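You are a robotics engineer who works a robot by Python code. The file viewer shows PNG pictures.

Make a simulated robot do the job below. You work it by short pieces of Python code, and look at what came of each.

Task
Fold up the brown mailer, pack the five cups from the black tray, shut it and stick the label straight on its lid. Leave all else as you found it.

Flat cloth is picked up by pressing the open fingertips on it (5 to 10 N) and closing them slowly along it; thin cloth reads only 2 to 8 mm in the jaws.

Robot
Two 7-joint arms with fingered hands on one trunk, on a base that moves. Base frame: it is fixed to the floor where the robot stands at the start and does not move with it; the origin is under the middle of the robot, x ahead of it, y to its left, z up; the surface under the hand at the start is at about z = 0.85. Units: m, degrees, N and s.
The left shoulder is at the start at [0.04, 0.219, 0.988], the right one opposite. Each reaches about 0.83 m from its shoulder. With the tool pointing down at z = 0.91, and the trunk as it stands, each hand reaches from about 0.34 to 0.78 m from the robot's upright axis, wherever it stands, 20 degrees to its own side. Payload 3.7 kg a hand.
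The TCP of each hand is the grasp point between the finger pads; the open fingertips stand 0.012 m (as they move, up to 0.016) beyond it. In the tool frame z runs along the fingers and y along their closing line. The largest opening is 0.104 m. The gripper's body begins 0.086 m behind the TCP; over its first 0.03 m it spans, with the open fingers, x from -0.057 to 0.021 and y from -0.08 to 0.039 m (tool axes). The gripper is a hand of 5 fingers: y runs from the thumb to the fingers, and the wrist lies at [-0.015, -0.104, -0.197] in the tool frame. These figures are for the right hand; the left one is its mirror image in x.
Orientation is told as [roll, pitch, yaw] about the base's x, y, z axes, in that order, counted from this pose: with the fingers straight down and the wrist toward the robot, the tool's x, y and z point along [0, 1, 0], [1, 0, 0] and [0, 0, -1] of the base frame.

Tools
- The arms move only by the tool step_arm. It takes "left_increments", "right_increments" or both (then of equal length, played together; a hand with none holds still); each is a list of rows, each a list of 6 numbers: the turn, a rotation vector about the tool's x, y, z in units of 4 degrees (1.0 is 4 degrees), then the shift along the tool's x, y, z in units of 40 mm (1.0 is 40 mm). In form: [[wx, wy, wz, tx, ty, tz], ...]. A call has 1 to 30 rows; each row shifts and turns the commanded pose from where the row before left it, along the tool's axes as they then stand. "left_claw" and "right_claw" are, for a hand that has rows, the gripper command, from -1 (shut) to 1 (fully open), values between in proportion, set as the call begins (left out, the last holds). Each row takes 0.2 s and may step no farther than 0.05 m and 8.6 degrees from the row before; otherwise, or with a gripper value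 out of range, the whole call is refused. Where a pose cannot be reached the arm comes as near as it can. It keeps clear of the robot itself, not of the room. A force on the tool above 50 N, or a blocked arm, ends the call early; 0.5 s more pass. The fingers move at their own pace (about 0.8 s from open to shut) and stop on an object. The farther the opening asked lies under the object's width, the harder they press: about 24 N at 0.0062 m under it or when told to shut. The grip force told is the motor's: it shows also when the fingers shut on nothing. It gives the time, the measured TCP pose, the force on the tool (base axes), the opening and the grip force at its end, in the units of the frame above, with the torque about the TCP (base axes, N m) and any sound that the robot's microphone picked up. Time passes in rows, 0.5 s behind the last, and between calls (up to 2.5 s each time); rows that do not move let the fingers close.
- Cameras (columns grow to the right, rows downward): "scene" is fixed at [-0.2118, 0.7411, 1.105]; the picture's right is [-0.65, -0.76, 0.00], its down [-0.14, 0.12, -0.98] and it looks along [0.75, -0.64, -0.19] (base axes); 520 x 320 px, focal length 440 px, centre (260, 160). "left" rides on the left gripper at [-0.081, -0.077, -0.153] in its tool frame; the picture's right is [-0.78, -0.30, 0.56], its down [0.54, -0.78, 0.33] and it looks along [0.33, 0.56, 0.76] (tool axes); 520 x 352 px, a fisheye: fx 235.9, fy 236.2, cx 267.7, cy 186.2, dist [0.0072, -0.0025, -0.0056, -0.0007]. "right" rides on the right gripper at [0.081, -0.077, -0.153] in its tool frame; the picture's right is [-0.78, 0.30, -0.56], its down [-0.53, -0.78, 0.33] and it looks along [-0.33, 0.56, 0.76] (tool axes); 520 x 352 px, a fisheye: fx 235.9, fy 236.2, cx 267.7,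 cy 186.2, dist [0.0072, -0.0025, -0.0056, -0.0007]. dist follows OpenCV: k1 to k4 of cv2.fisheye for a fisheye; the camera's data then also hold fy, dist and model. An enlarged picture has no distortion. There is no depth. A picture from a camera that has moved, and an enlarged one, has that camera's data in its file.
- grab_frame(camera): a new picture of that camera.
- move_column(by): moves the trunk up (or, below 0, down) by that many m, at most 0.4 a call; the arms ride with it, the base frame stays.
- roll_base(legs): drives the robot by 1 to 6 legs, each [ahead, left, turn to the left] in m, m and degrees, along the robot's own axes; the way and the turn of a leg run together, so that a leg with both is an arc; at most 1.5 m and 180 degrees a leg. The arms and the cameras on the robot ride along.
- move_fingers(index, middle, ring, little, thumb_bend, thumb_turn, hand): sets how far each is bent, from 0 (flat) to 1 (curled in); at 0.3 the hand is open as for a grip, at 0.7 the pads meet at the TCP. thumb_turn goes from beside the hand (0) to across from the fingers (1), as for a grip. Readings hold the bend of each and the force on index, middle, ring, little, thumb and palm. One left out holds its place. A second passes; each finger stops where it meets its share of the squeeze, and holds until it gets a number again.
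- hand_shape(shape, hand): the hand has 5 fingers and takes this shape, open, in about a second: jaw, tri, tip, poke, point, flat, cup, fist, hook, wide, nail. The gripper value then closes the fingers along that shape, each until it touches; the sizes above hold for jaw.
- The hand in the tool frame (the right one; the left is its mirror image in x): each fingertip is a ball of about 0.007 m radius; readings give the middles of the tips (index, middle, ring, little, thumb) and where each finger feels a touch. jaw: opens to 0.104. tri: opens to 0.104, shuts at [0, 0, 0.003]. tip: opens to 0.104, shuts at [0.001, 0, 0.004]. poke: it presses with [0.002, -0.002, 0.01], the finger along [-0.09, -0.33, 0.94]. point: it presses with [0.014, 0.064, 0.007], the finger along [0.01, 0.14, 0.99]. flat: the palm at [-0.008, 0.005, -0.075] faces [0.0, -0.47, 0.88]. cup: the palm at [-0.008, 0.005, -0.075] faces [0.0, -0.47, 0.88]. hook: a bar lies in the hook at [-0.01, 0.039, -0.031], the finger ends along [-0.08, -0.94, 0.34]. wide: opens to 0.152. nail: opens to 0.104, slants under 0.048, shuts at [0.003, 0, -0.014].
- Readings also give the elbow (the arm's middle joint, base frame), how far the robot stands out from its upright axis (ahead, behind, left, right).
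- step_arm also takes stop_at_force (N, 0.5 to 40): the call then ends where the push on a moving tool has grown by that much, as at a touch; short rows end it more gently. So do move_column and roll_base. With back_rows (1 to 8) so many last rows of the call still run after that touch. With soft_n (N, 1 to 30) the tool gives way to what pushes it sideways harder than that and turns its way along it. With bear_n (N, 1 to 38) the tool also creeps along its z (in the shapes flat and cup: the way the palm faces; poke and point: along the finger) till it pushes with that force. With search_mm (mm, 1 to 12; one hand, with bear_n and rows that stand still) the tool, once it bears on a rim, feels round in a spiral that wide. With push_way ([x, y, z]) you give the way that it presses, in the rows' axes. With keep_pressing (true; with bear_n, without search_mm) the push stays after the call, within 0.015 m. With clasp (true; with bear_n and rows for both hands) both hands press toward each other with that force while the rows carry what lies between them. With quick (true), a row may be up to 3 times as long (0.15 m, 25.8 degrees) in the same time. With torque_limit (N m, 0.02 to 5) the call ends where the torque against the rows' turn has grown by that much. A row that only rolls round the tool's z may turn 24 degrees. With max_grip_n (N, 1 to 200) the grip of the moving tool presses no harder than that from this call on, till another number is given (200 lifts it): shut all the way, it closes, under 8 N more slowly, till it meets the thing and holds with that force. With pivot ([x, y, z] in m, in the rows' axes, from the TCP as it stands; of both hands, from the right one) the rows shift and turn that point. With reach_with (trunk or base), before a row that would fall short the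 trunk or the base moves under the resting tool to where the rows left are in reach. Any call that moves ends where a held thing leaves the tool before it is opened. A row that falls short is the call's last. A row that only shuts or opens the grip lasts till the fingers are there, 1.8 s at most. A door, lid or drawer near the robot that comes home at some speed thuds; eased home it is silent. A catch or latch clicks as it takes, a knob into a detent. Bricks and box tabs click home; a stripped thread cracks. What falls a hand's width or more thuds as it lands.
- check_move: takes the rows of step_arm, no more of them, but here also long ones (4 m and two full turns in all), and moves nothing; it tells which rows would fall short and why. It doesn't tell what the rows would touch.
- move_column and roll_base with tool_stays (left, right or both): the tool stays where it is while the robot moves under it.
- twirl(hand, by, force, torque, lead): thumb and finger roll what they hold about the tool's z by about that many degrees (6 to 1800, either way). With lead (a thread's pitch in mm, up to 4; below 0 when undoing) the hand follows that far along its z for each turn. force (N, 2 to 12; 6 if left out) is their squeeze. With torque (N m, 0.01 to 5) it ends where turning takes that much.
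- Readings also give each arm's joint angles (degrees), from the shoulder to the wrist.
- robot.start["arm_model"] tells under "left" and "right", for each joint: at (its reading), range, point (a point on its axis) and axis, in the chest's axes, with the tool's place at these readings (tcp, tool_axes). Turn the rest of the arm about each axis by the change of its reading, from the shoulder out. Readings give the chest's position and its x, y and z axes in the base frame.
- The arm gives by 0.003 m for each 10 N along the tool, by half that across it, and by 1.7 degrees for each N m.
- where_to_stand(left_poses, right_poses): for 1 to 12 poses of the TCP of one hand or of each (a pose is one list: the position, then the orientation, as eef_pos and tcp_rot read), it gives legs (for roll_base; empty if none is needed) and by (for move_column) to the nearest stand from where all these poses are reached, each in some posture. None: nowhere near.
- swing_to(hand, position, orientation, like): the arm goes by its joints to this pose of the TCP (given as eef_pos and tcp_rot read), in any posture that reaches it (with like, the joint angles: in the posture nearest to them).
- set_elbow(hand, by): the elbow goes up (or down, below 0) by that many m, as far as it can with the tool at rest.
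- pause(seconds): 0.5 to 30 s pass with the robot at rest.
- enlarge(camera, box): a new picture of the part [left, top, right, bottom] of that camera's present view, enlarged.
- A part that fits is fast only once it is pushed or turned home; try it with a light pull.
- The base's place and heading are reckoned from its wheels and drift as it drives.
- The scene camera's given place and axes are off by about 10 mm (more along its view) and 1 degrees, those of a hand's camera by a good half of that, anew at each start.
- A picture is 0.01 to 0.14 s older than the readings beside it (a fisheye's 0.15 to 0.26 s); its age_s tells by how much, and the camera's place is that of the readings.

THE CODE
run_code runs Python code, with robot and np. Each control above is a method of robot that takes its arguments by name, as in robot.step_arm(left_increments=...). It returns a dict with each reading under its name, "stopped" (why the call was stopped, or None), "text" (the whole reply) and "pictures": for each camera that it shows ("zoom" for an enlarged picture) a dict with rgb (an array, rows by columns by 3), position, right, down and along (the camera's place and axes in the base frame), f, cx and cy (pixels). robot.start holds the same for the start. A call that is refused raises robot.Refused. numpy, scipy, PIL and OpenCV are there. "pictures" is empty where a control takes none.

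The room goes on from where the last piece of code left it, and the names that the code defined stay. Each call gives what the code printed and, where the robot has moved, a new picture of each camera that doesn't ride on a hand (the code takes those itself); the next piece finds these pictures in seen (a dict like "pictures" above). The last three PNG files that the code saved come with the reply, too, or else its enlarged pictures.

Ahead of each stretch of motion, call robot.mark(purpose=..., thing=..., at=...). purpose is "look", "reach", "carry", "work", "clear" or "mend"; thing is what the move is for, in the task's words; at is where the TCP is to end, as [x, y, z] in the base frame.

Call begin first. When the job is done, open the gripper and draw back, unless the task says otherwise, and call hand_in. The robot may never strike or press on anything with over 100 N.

Request:
begin()

```text
The code runs in /workdir/runs/start0.
clock: 0.0
left_eef_pos: [0.4786, 0.0912, 1.0101]
left_tcp_rot: [0.0, 0.1, 0.0]
left_ft_force: [-0.1, 0.9, -0.6]
left_ft_torque: [0.0, 0.03, 0.04]
left_opening: 0.1035
left_grip_force: 0.1
left_shape: jaw
left_bend: [0.3, 0.3, 0.3, 0.3, 0.3, 0.97]
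left_finger forces: [0.1, 0.1, 0.0, 0.0, 0.0, 0.0]
left_fingertips: [[-0.0061, 0.058, 0.0032], [0.0118, 0.0585, 0.0037], [0.0282, 0.0598, -0.0003], [0.0433, 0.0569, -0.0192], [-0.0001, -0.0591, 0.0019]]
left_joint angles: [96.1, 24.7, -53.7, 102.4, 64.9, -115.3, 62.8]
left_elbow: [0.3314, 0.3382, 1.0309]
right_eef_pos: [0.5307, -0.2582, 1.0399]
right_tcp_rot: [0.0, 0.0, 0.1]
right_ft_force: [-0.2, 0.2, -0.8]
right_ft_torque: [-0.01, -0.04, 0.04]
right_opening: 0.1038
right_grip_force: 0.1
right_shape: jaw
right_bend: [0.3, 0.3, 0.3, 0.3, 0.3, 0.97]
right_finger forces: [0.1, 0.0, 0.1, 0.1, 0.0, 0.0]
right_fingertips: [[0.0062, 0.0582, 0.0029], [-0.0112, 0.0589, 0.0035], [-0.0282, 0.0588, -0.0001], [-0.043, 0.0569, -0.0188], [-0.0006, -0.0596, 0.0021]]
right_joint angles: [89.6, 36.4, -36.0, 89.6, 57.0, -115.3, 31.2]
right_elbow: [0.301, -0.3998, 1.0023]
trunk travel left (down, up): [-0.225, 0.246]
robot x, y, heading: [-0.0039, -0.0027, -0.0]
stands out: [0.606, 0.427, 0.41, 0.477]
chest position: [0.0017, 0.0, 0.9872]
chest axes: [[1.0, 0.0, -0.002], [0.0, 1.0, 0.0006], [0.002, -0.0006, 1.0]]
at 0 s; pictures: scene
```

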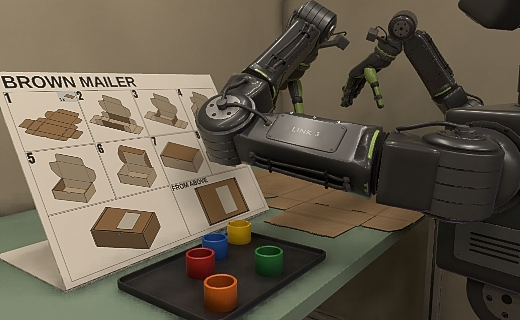

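```python
from PIL import Image
import os
def save(pic,name,scale=1):
    im=Image.fromarray(pic['rgb'])
    if scale!=1: im=im.resize((int(im.width*scale),int(im.height*scale)),Image.LANCZOS)
    im.save(name)
print(robot.start.keys())
for c in ['left','right']:
    r=robot.grab_frame(camera=c)
    p=r['pictures'][c]
    print({k:v for k,v in p.items() if k!='rgb'})
    save(p,c+'.png',2)
r=robot.enlarge(camera='scene',box=[0,60,280,290])
print({k:v for k,v in r['pictures']['zoom'].items() if k!='rgb'}, r['pictures']['zoom']['rgb'].shape)
save(r['pictures']['zoom'],'z.png')
print(robot.start['arm_model'])
```

```text
dict_keys(['stopped', 'text', 'clock', 'left_eef_pos', 'left_tcp_rot', 'left_ft_force', 'left_ft_torque', 'left_opening', 'left_grip_force', 'left_shape', 'left_bend', 'left_finger forces', 'left_fingertips', 'left_joint angles', 'left_elbow', 'right_eef_pos', 'right_tcp_rot', 'right_ft_force', 'right_ft_torque', 'right_opening', 'right_grip_force', 'right_shape', 'right_bend', 'right_finger forces', 'right_fingertips', 'right_joint angles', 'right_elbow', 'trunk travel left (down, up)', 'robot x, y, heading', 'stands out', 'chest position', 'chest axes', 'pictures', 'arm_model'])
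{'position': array([0.403 , 0.0105, 1.1644]), 'right': array([-0.2958, -0.7759, -0.5571]), 'down': array([-0.7788,  0.5336, -0.3296]), 'along': array([ 0.553 ,  0.3364, -0.7621]), 'f': 235.9, 'cx': 267.7, 'cy': 186.2, 'fy': 236.2, 'dist': array([ 0.0072, -0.0025, -0.0056, -0.0007]), 'model': 'fisheye', 'age_s': 0.173}
{'position': array([ 0.4523, -0.1781,  1.1938]), 'right': array([ 0.296 , -0.7771,  0.5554]), 'down': array([-0.7782, -0.5334, -0.3316]), 'along': array([ 0.5539, -0.3341, -0.7626]), 'f': 235.9, 'cx': 267.7, 'cy': 186.2, 'fy': 236.2, 'dist': array([ 0.0072, -0.0025, -0.0056, -0.0007]), 'model': 'fisheye', 'age_s': 0.192}
{'position': array([-0.2118,  0.7411,  1.105 ]), 'right': array([-0.6481, -0.7615,  0.    ]), 'down': array([-0.1415,  0.1204, -0.9826]), 'along': array([ 0.7483, -0.6369, -0.1858]), 'f': 611.6, 'cx': 361.7, 'cy': 139.1, 'age_s': 0.099} (320, 520, 3)
{'left': {'at': [96.14, 24.72, -53.68, 102.35, 64.86, -115.28, 62.82], 'range': [[-66.0, 170.0], [-23.0, 147.0], [-147.0, 147.0], [2.0, 144.0], [-164.0, 164.0], [-115.0, 115.0], [-172.0, 172.0]], 'point': [[0.0381, 0.1512, 0.0006], [0.0381, 0.2198, 0.0005], [0.124, 0.2596, 0.0099], [0.3299, 0.3378, 0.0443], [0.3553, 0.2675, 0.1043], [0.3695, 0.1074, 0.2218], [0.4027, 0.1074, 0.178]], 'axis': [[0.0, -1.0, 0.0006], [-0.1089, 0.0006, 0.9941], [-0.9029, -0.4183, -0.0987], [0.334, -0.5384, -0.7736], [-0.0711, 0.8041, -0.5903], [-0.7089, -0.457, -0.5372], [-0.6041, 0.0005, 0.7969]], 'slides': [False, False, False, False, False, False, False], 'tcp': [0.4745, 0.0923, 0.0249], 'tool_axes': [[0.0, 1.0, -0.0006], [1.0, 0.0, 0.0029], [0.0029, -0.0006, -1.0]]}, 'right': {'at': [89.61, 36.44, -35.99, 89.62, 57.04, -115.28, 31.23], 'range': [[-66.0, 170.0], [-23.0, 147.0], [-147.0, 147.0], [2.0, 144.0], [-164.0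, 164.0], [-115.0, 115.0], [-172.0, 172.0]], 'point': [[0.0381, -0.15, 0.0008], [0.0381, -0.2185, 0.0008], [0.1146, -0.275, 0.0005], [0.3003, -0.3975, 0.0158], [0.3499, -0.3654, 0.0913], [0.4212, -0.272, 0.252], [0.4545, -0.272, 0.2081]], 'axis': [[0.0, -1.0, 0.0006], [-0.0048, -0.0006, -1.0], [0.8044, -0.594, -0.0035], [-0.4778, -0.6505, 0.5904], [0.3582, 0.4693, 0.8071], [0.4131, -0.8549, 0.3138], [0.6041, -0.0007, -0.7969]], 'slides': [False, False, False, False, False, False, False], 'tcp': [0.5262, -0.2572, 0.055], 'tool_axes': [[0.0001, 1.0, -0.0007], [1.0, -0.0001, 0.0028], [0.0028, -0.0007, -1.0]]}}
at 0 s; pictures: left.png, right.png, z.png
```

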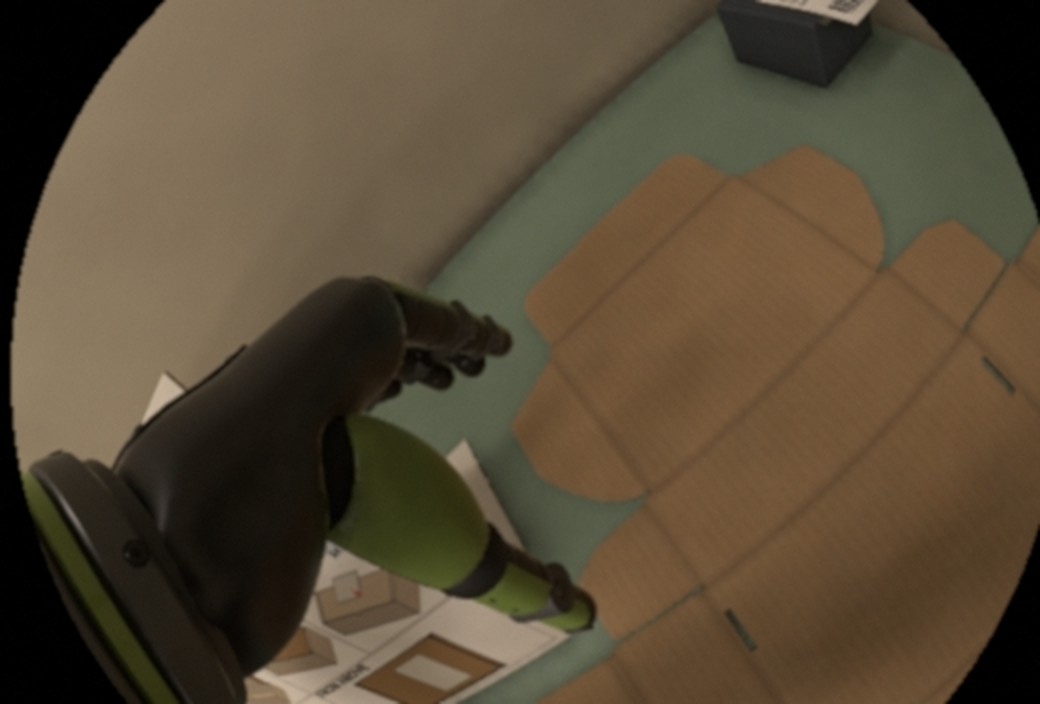

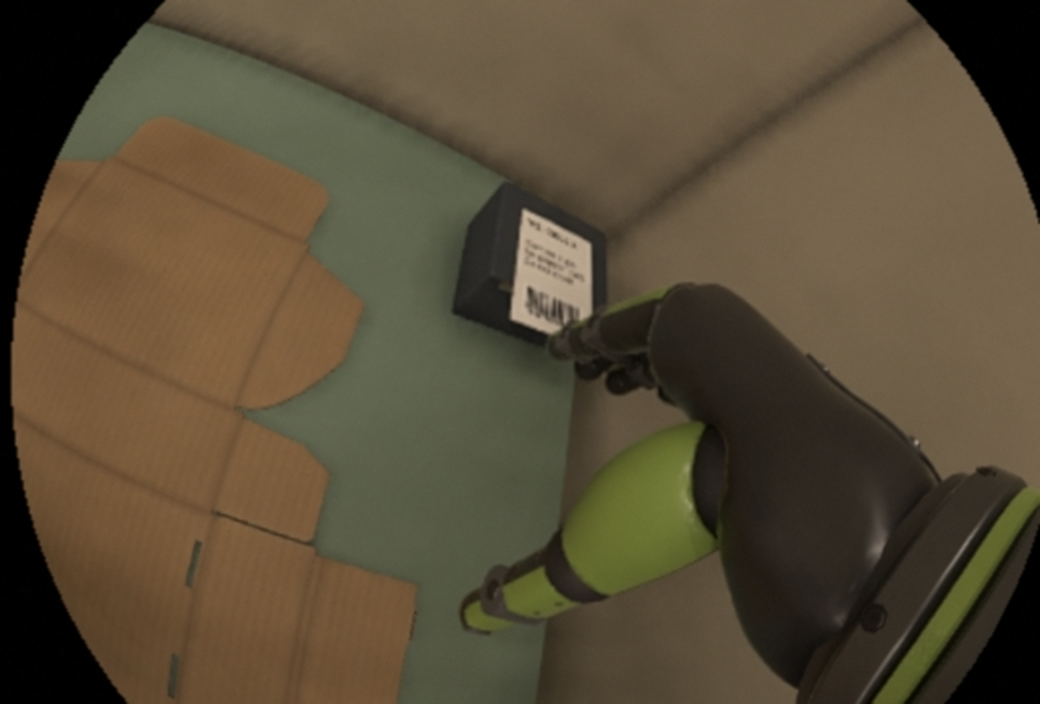

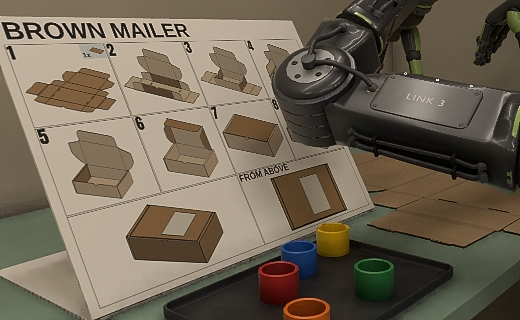

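```python
def zoom(cam,box,name,scale=2):
    r=robot.enlarge(camera=cam,box=box)
    p=r['pictures']['zoom']
    save(p,name,scale)
    return p
zoom('scene',[0,85,90,145],'z1.png')
zoom('scene',[75,82,165,142],'z2.png')
zoom('scene',[135,80,225,140],'z3.png')
```

```text
at 0 s; pictures: z1.png, z2.png, z3.png
```

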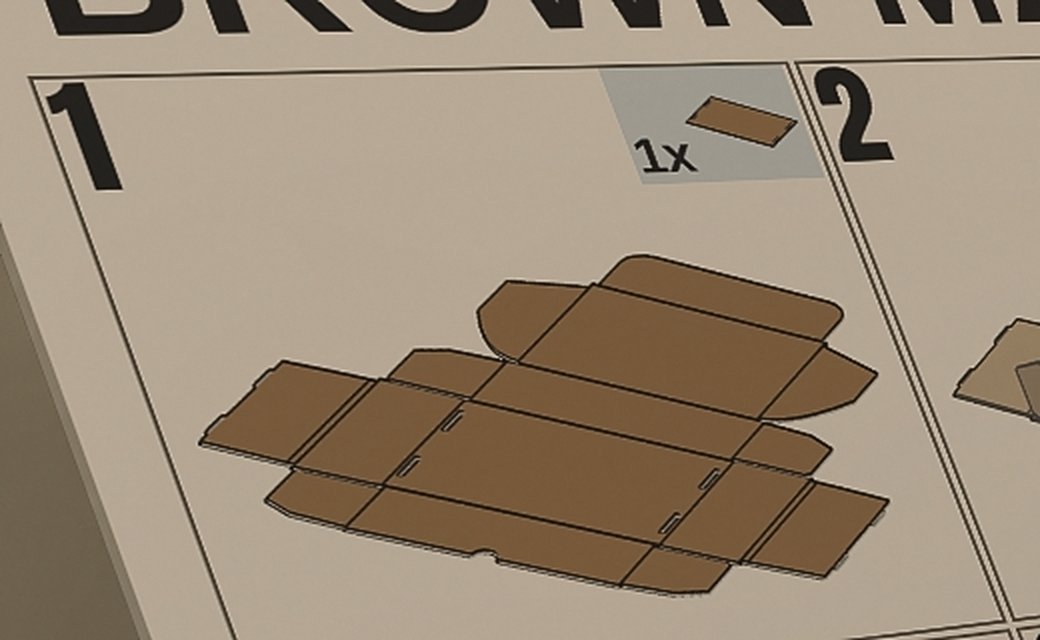

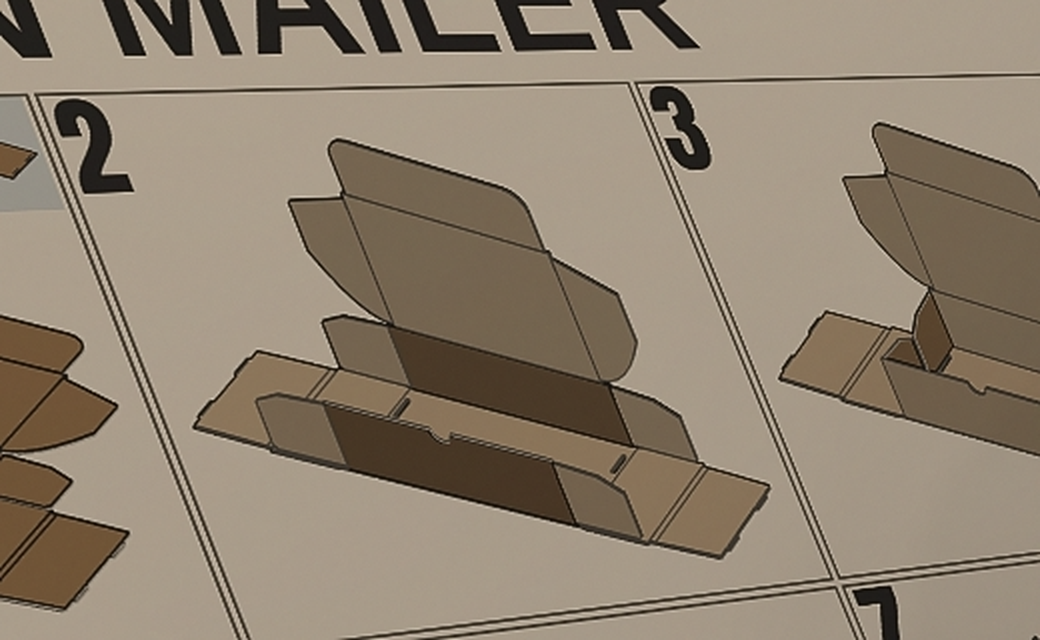

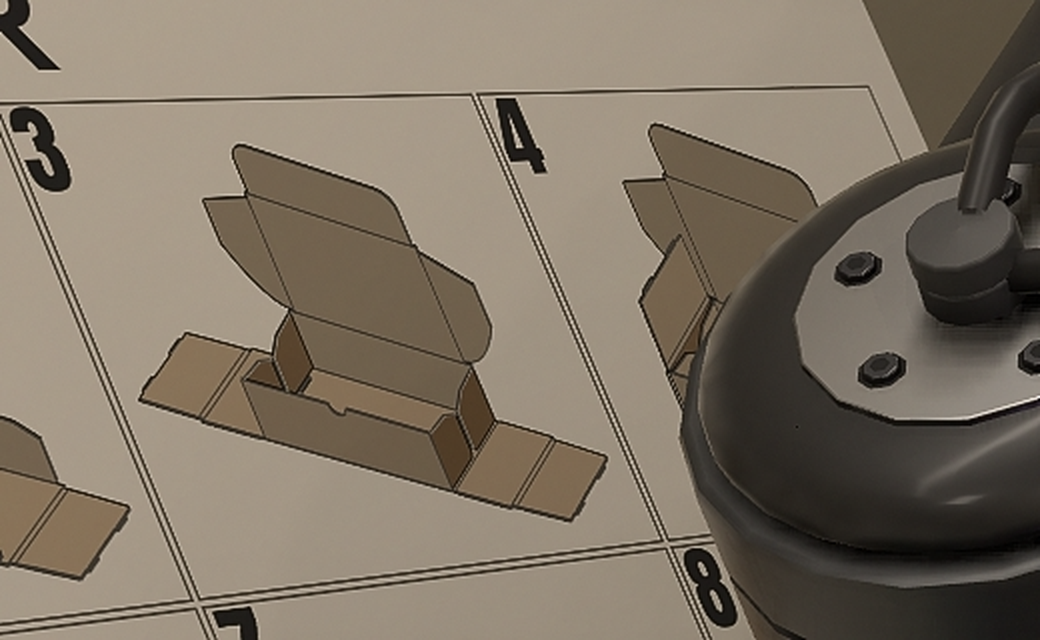

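```python
zoom('scene',[20,140,120,210],'z1.png')
zoom('scene',[105,130,215,198],'z2.png')
zoom('scene',[80,170,270,270],'z3.png')
```

```text
at 0 s; pictures: z1.png, z2.png, z3.png
```

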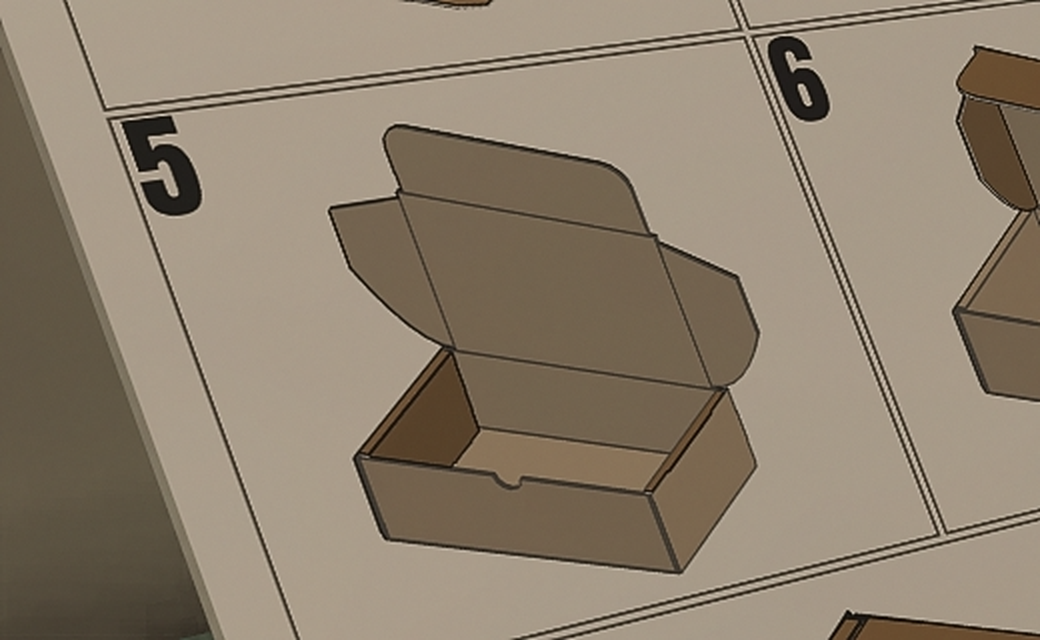

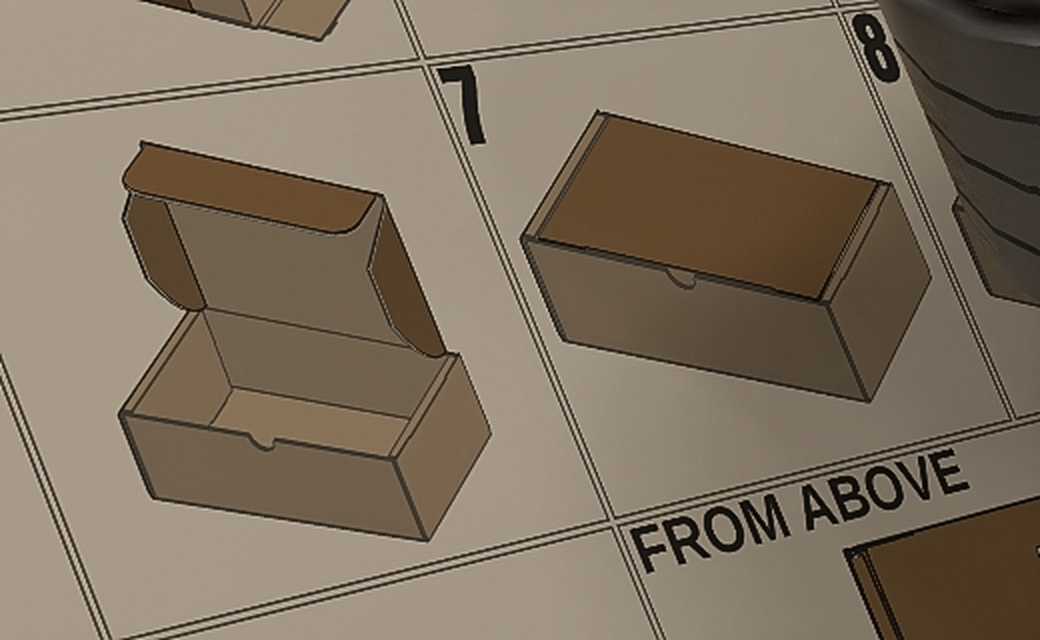

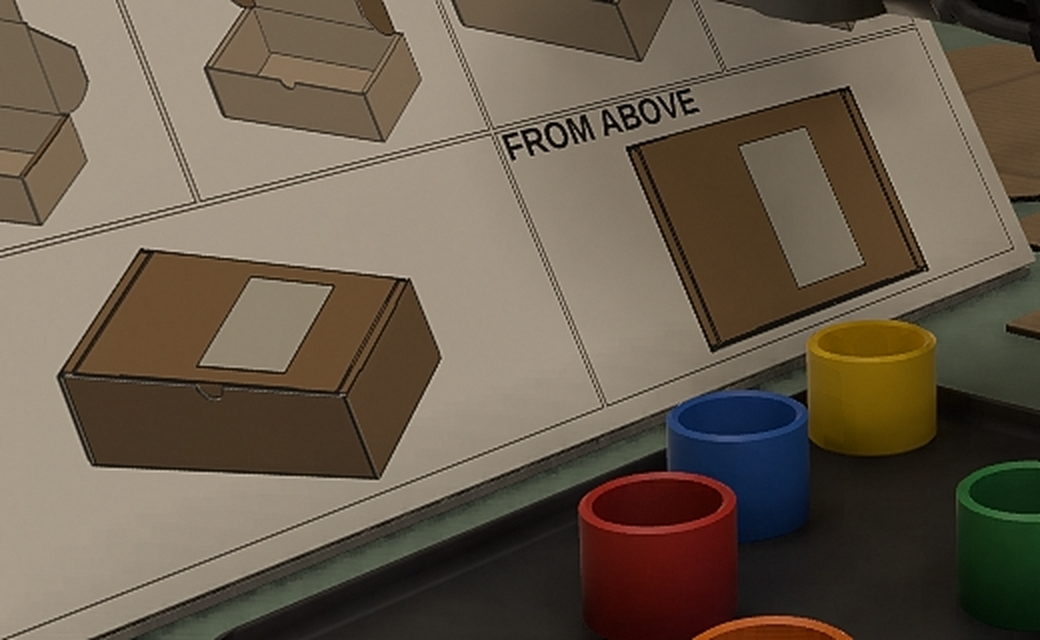

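```python
import cv2
def proj(p,X):
    X=np.asarray(X,float); d=X-np.asarray(p['position'])
    x=d@np.asarray(p['right']); y=d@np.asarray(p['down']); z=d@np.asarray(p['along'])
    if p.get('model')=='fisheye':
        r=np.sqrt(x*x+y*y)+1e-12; th=np.arctan2(r,z); k=p['dist']
        td=th*(1+k[0]*th**2+k[1]*th**4+k[2]*th**6+k[3]*th**8)
        u=p['f']*td*x/r+p['cx']; v=p['fy']*td*y/r+p['cy']
        u=np.where(th<1.3,u,-1e4)
    else:
        u=p['f']*x/z+p['cx']; v=p['f']*y/z+p['cy']; u=np.where(z>0,u,-1e4)
    return np.stack([u,v],-1)
def ray(p,u,v):
    if p.get('model')=='fisheye':
        a=(u-p['cx'])/p['f']; b=(v-p['cy'])/p['fy']; td=np.hypot(a,b); th=td; k=p['dist']
        for i in range(20): th=td/(1+k[0]*th**2+k[1]*th**4+k[2]*th**6+k[3]*th**8)
        s=np.sin(th)/(td+1e-12); d=np.array([a*s,b*s,np.cos(th)])
    else:
        d=np.array([(u-p['cx'])/p['f'],(v-p['cy'])/p['f'],1.0])
    w=d[0]*np.asarray(p['right'])+d[1]*np.asarray(p['down'])+d[2]*np.asarray(p['along'])
    return w/np.linalg.norm(w)
def onz(p,u,v,z):
    w=ray(p,u,v); o=np.asarray(p['position']); return o+w*(z-o[2])/w[2]
def tri(obs):
    A=np.zeros((3,3)); b=np.zeros(3)
    for p,u,v in obs:
        w=ray(p,u,v); M=np.eye(3)-np.outer(w,w); A+=M; b+=M@np.asarray(p['position'])
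    X=np.linalg.solve(A,b)
    return X,[round(float(np.linalg.norm(np.cross(X-np.asarray(p['position']),ray(p,u,v)))),4) for p,u,v in obs]
def ortho(p,z,xr=(0.2,0.9),yr=(-0.55,0.65),res=0.001,grid=0.05):
    xs=np.arange(xr[1],xr[0],-res); ys=np.arange(yr[1],yr[0],-res)
    XX,YY=np.meshgrid(xs,ys,indexing='ij')
    uv=proj(p,np.stack([XX,YY,np.full_like(XX,z)],-1)).astype(np.float32)
    im=cv2.remap(p['rgb'],uv[...,0],uv[...,1],cv2.INTER_CUBIC)
    if grid:
        ov=im.copy()
        for x in np.arange(np.ceil(xr[0]/grid)*grid,xr[1],grid):
            r=int(round((xr[1]-x)/res)); cv2.line(ov,(0,r),(im.shape[1],r),(255,255,255),1)
        for y in np.arange(np.ceil(yr[0]/grid)*grid,yr[1],grid):
            c=int(round((yr[1]-y)/res)); cv2.line(ov,(c,0),(c,im.shape[0]),(255,255,255),1)
        im=cv2.addWeighted(ov,0.2,im,0.8,0)
        for x in np.arange(np.ceil(xr[0]/grid)*grid,xr[1],grid):
            r=int(round((xr[1]-x)/res)); cv2.putText(im,'%.2f'%x,(0,r),0,0.4,(255,255,0),1)
        for y in np.arange(np.ceil(yr[0]/grid)*grid,yr[1],grid):
            c=int(round((yr[1]-y)/res)); cv2.putText(im,'%.2f'%y,(c-15,10),0,0.35,(255,255,0),1)
    return im
P0={c:robot.grab_frame(camera=c)['pictures'][c] for c in ['left','right','scene']}
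for c in P0: Image.fromarray(ortho(P0[c],0.85)).save('o_'+c+'.png')
```

```text
at 0 s; pictures: o_left.png, o_right.png, o_scene.png
```

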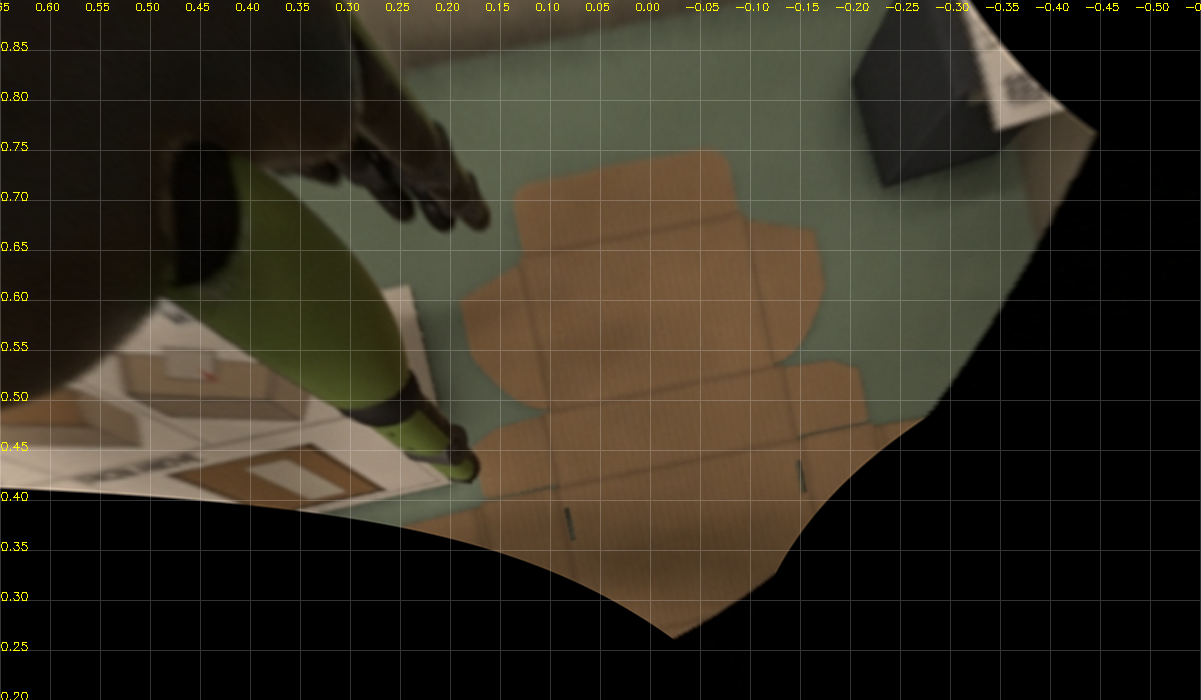

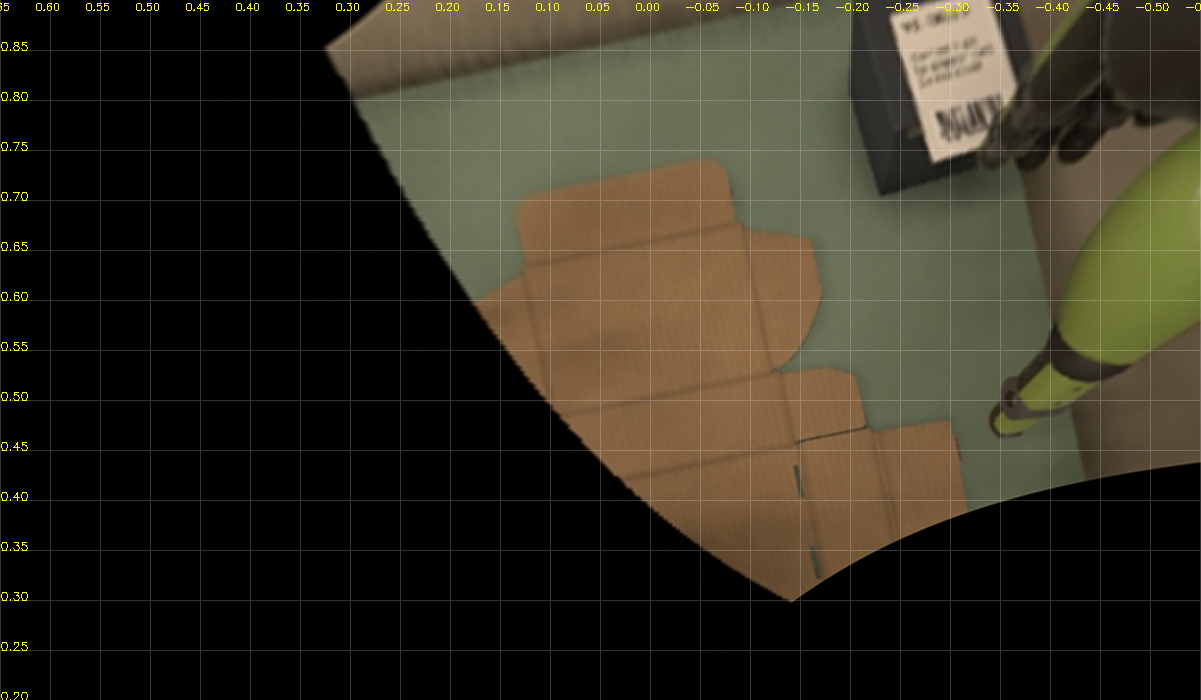

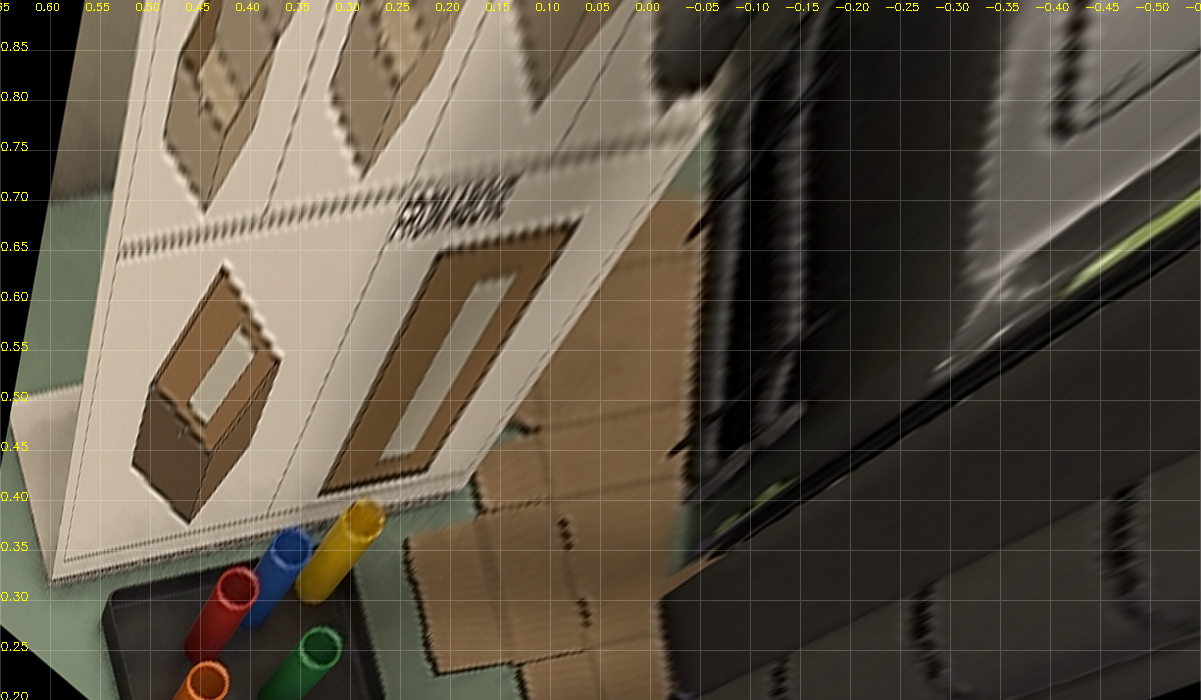

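```python
Image.fromarray(ortho(P0['scene'],0.85,xr=(0.0,0.7))).save('o_scene.png')
zs=zoom('scene',[250,155,430,265],'z1.png')
zr=zoom('right',[200,70,330,190],'z2.png')
```

```text
at 0 s; pictures: o_scene.png, z1.png, z2.png
```

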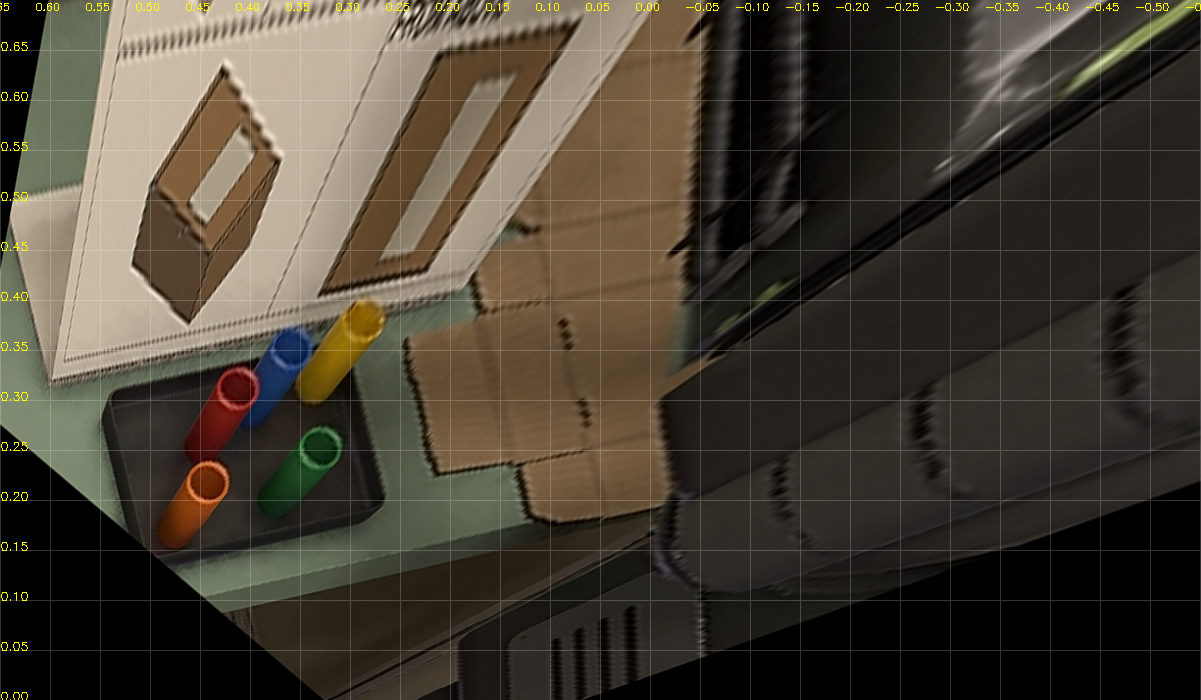

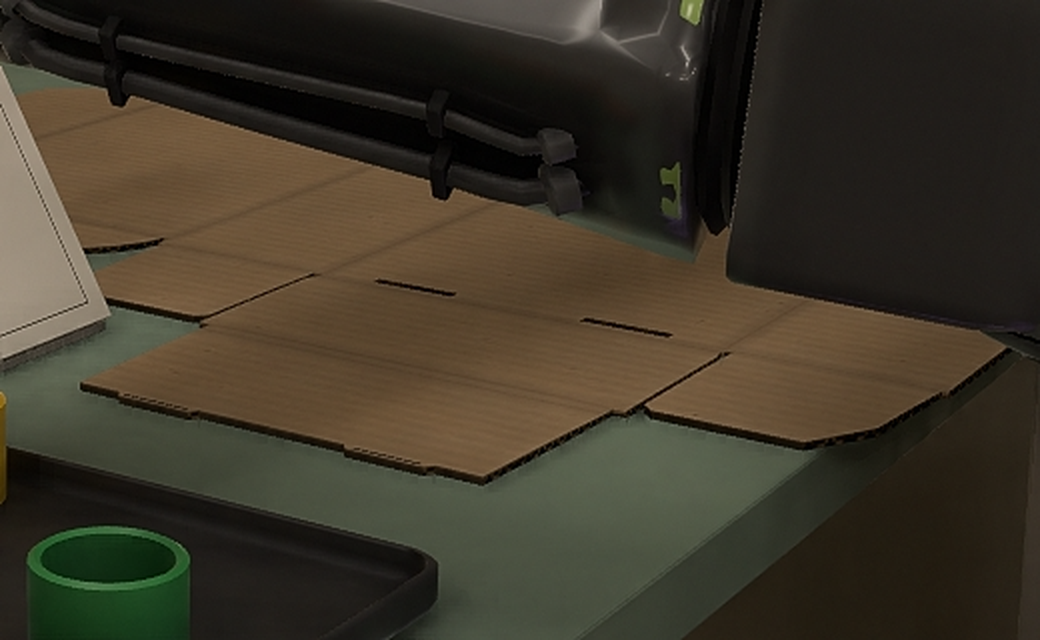

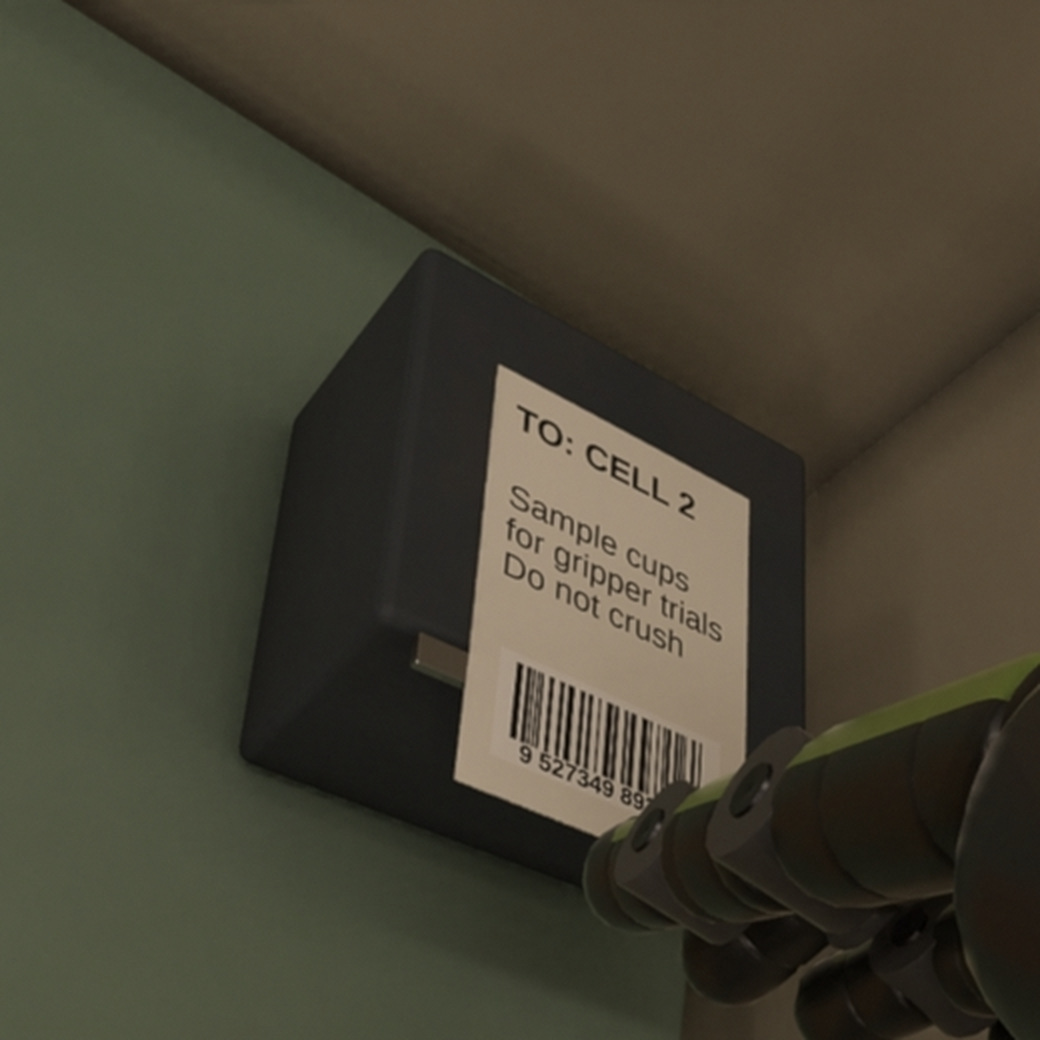

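```python
za=zoom('scene',[258,200,345,254],'z1.png')
zb=zoom('scene',[350,195,437,249],'z2.png')
zc=zoom('left',[150,260,290,352],'z3.png',1)
```

```text
at 0 s; pictures: z1.png, z2.png, z3.png
```

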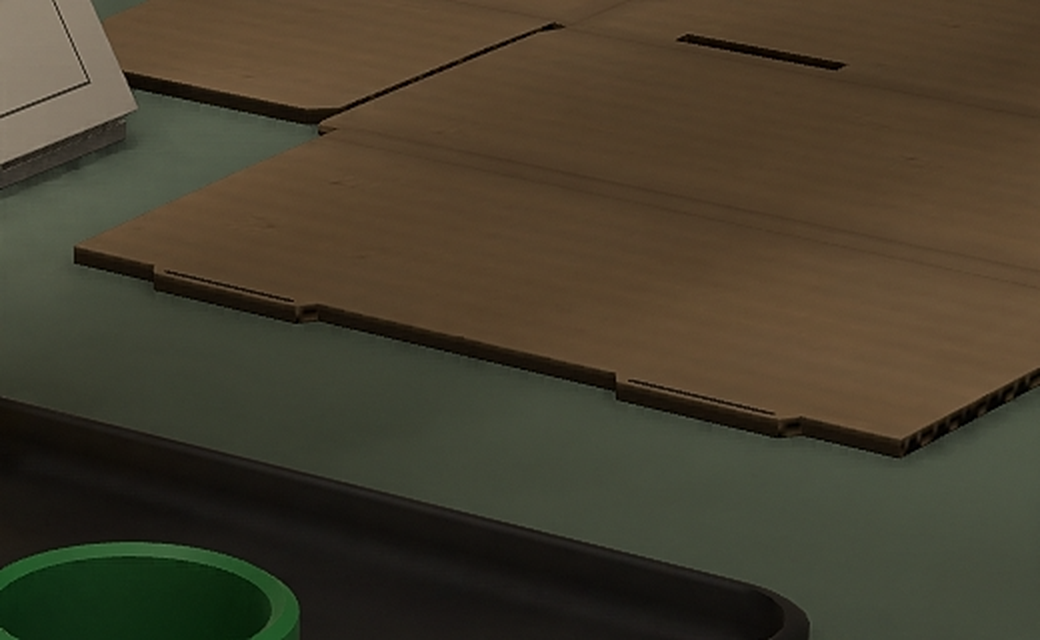

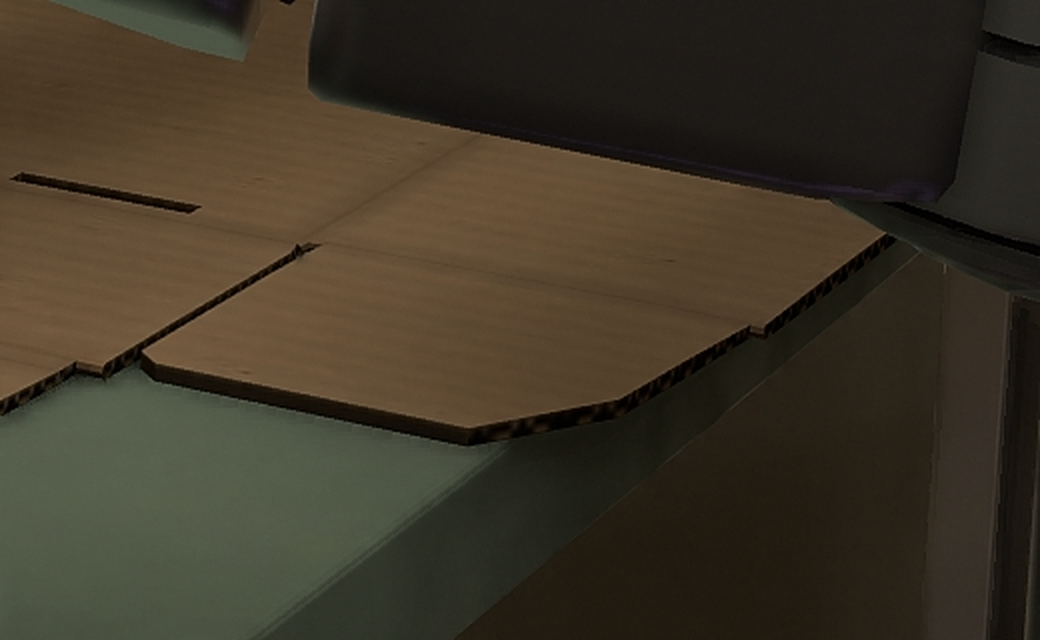

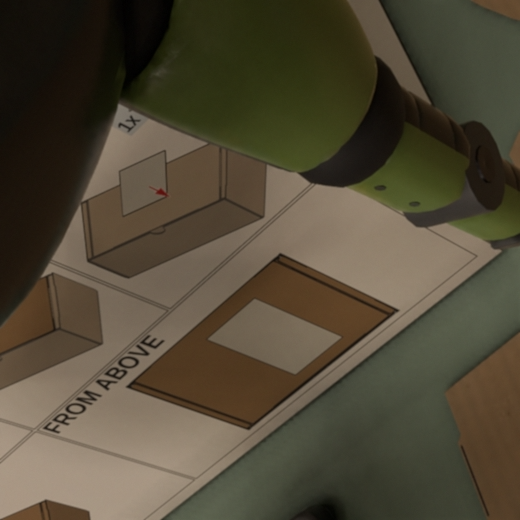

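```python
from scipy.spatial.transform import Rotation as Rot
from scipy.optimize import least_squares
np.set_printoptions(precision=4,suppress=True,linewidth=160)
AM=robot.start['arm_model']
R0=np.array([[0,1,0],[1,0,0],[0,0,-1.]]).T
def rpy2R(rpy): return Rot.from_euler('xyz',rpy,degrees=True).as_matrix()@R0
def R2rpy(R): return Rot.from_matrix(R@R0.T).as_euler('xyz',degrees=True)
def fk(h,q,full=False):
    m=AM[h]; R=np.eye(3); t=np.zeros(3); pts=[]
    for i in range(7):
        a=np.array(m['axis'][i]); a=a/np.linalg.norm(a); p=np.array(m['point'][i])
        pts.append(R@p+t)
        Ri=Rot.from_rotvec(a*np.radians(q[i]-m['at'][i])).as_matrix()
        t=R@(p-Ri@p)+t; R=R@Ri
    P=R@np.array(m['tcp'])+t; Rt=R@np.array(m['tool_axes']).T
    return (P,Rt,np.array(pts)) if full else (P,Rt)
print(fk('right',AM['right']['at'],True)); print(fk('right',[0,0,0,0,0,0,0],True))
L=P0['left'];Rr=P0['right'];S=P0['scene']
pairs={'lid back R':((732,177),(307,245)),'lid hinge R':((886,266),(240,409)),'base back R':((966,330),(217,513)),'lid back L':((551,347),(112,158)),'disp corner':((826,86),(453,313)),'dust R':((806,144),(365,302))}
for k,(a,b) in pairs.items(): print(k,tri([(L,a[0]/2,a[1]/2),(Rr,b[0]/2,b[1]/2)]))
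print('board top R',tri([(L,167/2,373/2),(S,210,75)]))
print('label near R',tri([(L,856/2,25/2),(Rr,552/2,335/2)]))
```

```text
(array([ 0.5262, -0.2572,  0.055 ]), array([[ 0.0001,  1.    ,  0.0028],
       [ 1.    , -0.0001, -0.0007],
       [-0.0007,  0.0028, -1.    ]]), array([[ 0.0381, -0.15  ,  0.0008],
       [ 0.0381, -0.2185,  0.0008],
       [ 0.1146, -0.275 ,  0.0005],
       [ 0.3003, -0.3975,  0.0158],
       [ 0.3499, -0.3654,  0.0913],
       [ 0.4212, -0.272 ,  0.252 ],
       [ 0.4545, -0.272 ,  0.2081]]))
(array([ 0.0045, -0.2042, -0.8297]), array([[-0.    ,  0.7998, -0.6003],
       [ 1.    , -0.0004, -0.0006],
       [-0.0007, -0.6003, -0.7998]]), array([[ 0.0381, -0.15  ,  0.0008],
       [ 0.0381, -0.2185,  0.0008],
       [ 0.0383, -0.2186, -0.0943],
       [ 0.0587, -0.2187, -0.3163],
       [ 0.0389, -0.2188, -0.4101],
       [ 0.0393, -0.2189, -0.6092],
       [ 0.0395, -0.219 , -0.6643]]))
lid back R (array([ 0.6783, -0.0898,  0.8524]), [0.0028, 0.0028])
lid hinge R (array([ 0.5285, -0.1277,  0.8614]), [0.001, 0.001])
base back R (array([ 0.4596, -0.1487,  0.8539]), [0.0012, 0.0012])
lid back L (array([0.6362, 0.1229, 0.8537]), [0.0043, 0.0043])
disp corner (array([ 0.7037, -0.2302,  0.8561]), [0.0031, 0.0031])
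dust R (array([ 0.6607, -0.161 ,  0.8561]), [0.0017, 0.0017])
board top R (array([0.5629, 0.2194, 1.1164]), [0.0077, 0.0077])
label near R (array([ 0.7407, -0.3222,  0.8693]), [0.004, 0.004])
at 0 s; pictures: none, as the robot has not moved
```

```python
def ik(h,P,R,q0,w=0.02):
    lo,hi=np.array(AM[h]['range']).T
    def f(q):
        p,r=fk(h,q)
        return np.r_[(p-P)*100,Rot.from_matrix(r@R.T).as_rotvec()*20,(q-q0)*w*0.01]
    s=least_squares(f,np.clip(q0,lo+.01,hi-.01),bounds=(lo,hi),max_nfev=60)
    p,r=fk(h,s.x)
    return s.x,np.linalg.norm(p-P),np.degrees(np.linalg.norm(Rot.from_matrix(r@R.T).as_rotvec()))
q0=np.array(AM['right']['at'])
for dz in [0.05,0.15,0.22]:
  for D in [0.45,0.52]:
    out=[]
    for (dx,dy,rpy) in [(0,-0.05,[0,0,0]),(-0.15,-0.08,[0,0,0]),(0,-0.13,[0,0,90]),(0,-0.13,[0,0,-90]),(-0.15,-0.05,[0,-60,0]),(0,-0.28,[40,0,90]),(0.2,-0.1,[0,0,0]),(0.1,-0.1,[0,30,0])]:
        q,e,a=ik('right',np.array([D+dx,dy,0.865-0.987-dz]),rpy2R(rpy),q0)
        out.append('%.3f/%.0f q6=%.0f'%(e,a,q[5]))
    print(dz,D,out)
```

```text
0.05 0.45 ['0.000/0 q6=-109', '0.012/4 q6=-115', '0.000/0 q6=-102', '0.000/0 q6=-115', '0.000/0 q6=-115', '0.000/0 q6=-115', '0.000/0 q6=-82', '0.000/0 q6=-107']
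0.05 0.52 ['0.000/0 q6=-98', '0.000/0 q6=-115', '0.000/0 q6=-97', '0.000/0 q6=-115', '0.000/0 q6=-109', '0.018/6 q6=-115', '0.000/0 q6=-72', '0.000/0 q6=-96']
0.15 0.45 ['0.000/0 q6=-100', '0.008/2 q6=-115', '0.000/0 q6=-89', '0.000/0 q6=-115', '0.000/0 q6=-112', '0.000/0 q6=-115', '0.000/0 q6=-71', '0.000/0 q6=-99']
0.15 0.52 ['0.000/0 q6=-89', '0.000/0 q6=-108', '0.000/0 q6=-89', '0.000/0 q6=-115', '0.000/0 q6=-100', '0.023/6 q6=-115', '0.000/0 q6=-60', '0.000/0 q6=-88']
0.22 0.45 ['0.000/0 q6=-88', '0.000/0 q6=-106', '0.000/0 q6=-82', '0.000/0 q6=-115', '0.000/0 q6=-107', '0.000/0 q6=-115', '0.000/0 q6=-66', '0.000/0 q6=-92']
0.22 0.52 ['0.000/0 q6=-80', '0.000/0 q6=-97', '0.000/0 q6=-85', '0.000/0 q6=-115', '0.000/0 q6=-101', '0.030/9 q6=-108', '0.000/0 q6=-49', '0.000/0 q6=-76']
at 0 s; pictures: none, as the robot has not moved
```

```python
ST={'r':robot.start}
def show(r,keys=('eef_pos','tcp_rot','ft_force'),hands=('left','right')):
    ST['r']=r
    print('t',r['clock'],'stopped:',r['stopped'])
    for h in hands: print(' ',h,{k:r[h+'_'+k] for k in keys})
    for l in r['text'].split('\n'):
        if any(w in l.lower() for w in ['sound','click','thud','short','heard']): print('  !!',l)
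def grab(cams=('left','right','scene')): return {c:robot.grab_frame(camera=c)['pictures'][c] for c in cams}
robot.mark(purpose='reach',thing='brown mailer',at=[0.53,-0.258,1.24])
r=robot.move_column(by=0.2); show(r); print(r['text'])
P1=grab()
Image.fromarray(ortho(P1['left'],0.853,xr=(0.15,0.9))).save('o_left.png'); Image.fromarray(ortho(P1['right'],0.853,xr=(0.15,0.9))).save('o_right.png')
```

```text
t 3.2 stopped: None
  left {'eef_pos': [0.4776, 0.0914, 1.2092], 'tcp_rot': [0.1, 0.1, 0.0], 'ft_force': [1.2, -0.4, 0.1]}
  right {'eef_pos': [0.5304, -0.2586, 1.2389], 'tcp_rot': [0.1, 0.0, 0.1], 'ft_force': [-0.4, 0.5, 0.5]}
clock: 3.2
left_eef_pos: [0.4776, 0.0914, 1.2092]
left_tcp_rot: [0.1, 0.1, 0.0]
left_ft_force: [1.2, -0.4, 0.1]
left_ft_torque: [-0.03, 0.03, -0.02]
left_opening: 0.1035
left_grip_force: 0.1
left_shape: jaw
left_bend: [0.3, 0.3, 0.3, 0.3, 0.3, 0.97]
left_finger forces: [0.1, 0.0, 0.0, 0.0, 0.0, 0.0]
left_fingertips: [[-0.0061, 0.058, 0.0032], [0.0118, 0.0585, 0.0037], [0.0282, 0.0598, -0.0003], [0.0433, 0.0569, -0.0192], [-0.0001, -0.0591, 0.0019]]
left_joint angles: [95.8, 24.6, -53.2, 102.7, 64.6, -115.7, 62.9]
left_elbow: [0.334, 0.337, 1.2297]
right_eef_pos: [0.5304, -0.2586, 1.2389]
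right_tcp_rot: [0.1, 0.0, 0.1]
right_ft_force: [-0.4, 0.5, 0.5]
right_ft_torque: [-0.02, 0.0, 0.0]
right_opening: 0.1038
right_grip_force: 0.1
right_shape: jaw
right_bend: [0.3, 0.3, 0.3, 0.3, 0.3, 0.97]
right_finger forces: [0.0, 0.1, 0.1, 0.0, 0.0, 0.0]
right_fingertips: [[0.0062, 0.0582, 0.0029], [-0.0112, 0.0589, 0.0035], [-0.0282, 0.0588, -0.0001], [-0.043, 0.0569, -0.0188], [-0.0006, -0.0596, 0.0021]]
right_joint angles: [89.4, 36.5, -35.6, 90.0, 57.0, -115.6, 31.3]
right_elbow: [0.3028, -0.4006, 1.2032]
trunk travel left (down, up): [-0.425, 0.046]
robot x, y, heading: [-0.0039, -0.0027, -0.0]
stands out: [0.607, 0.325, 0.409, 0.478]
chest position: [0.0035, -0.0009, 1.1879]
chest axes: [[1.0, 0.0, -0.0029], [0.0, 1.0, 0.0007], [0.0029, -0.0007, 1.0]]
at 3 s; pictures: scene, o_left.png, o_right.png
```

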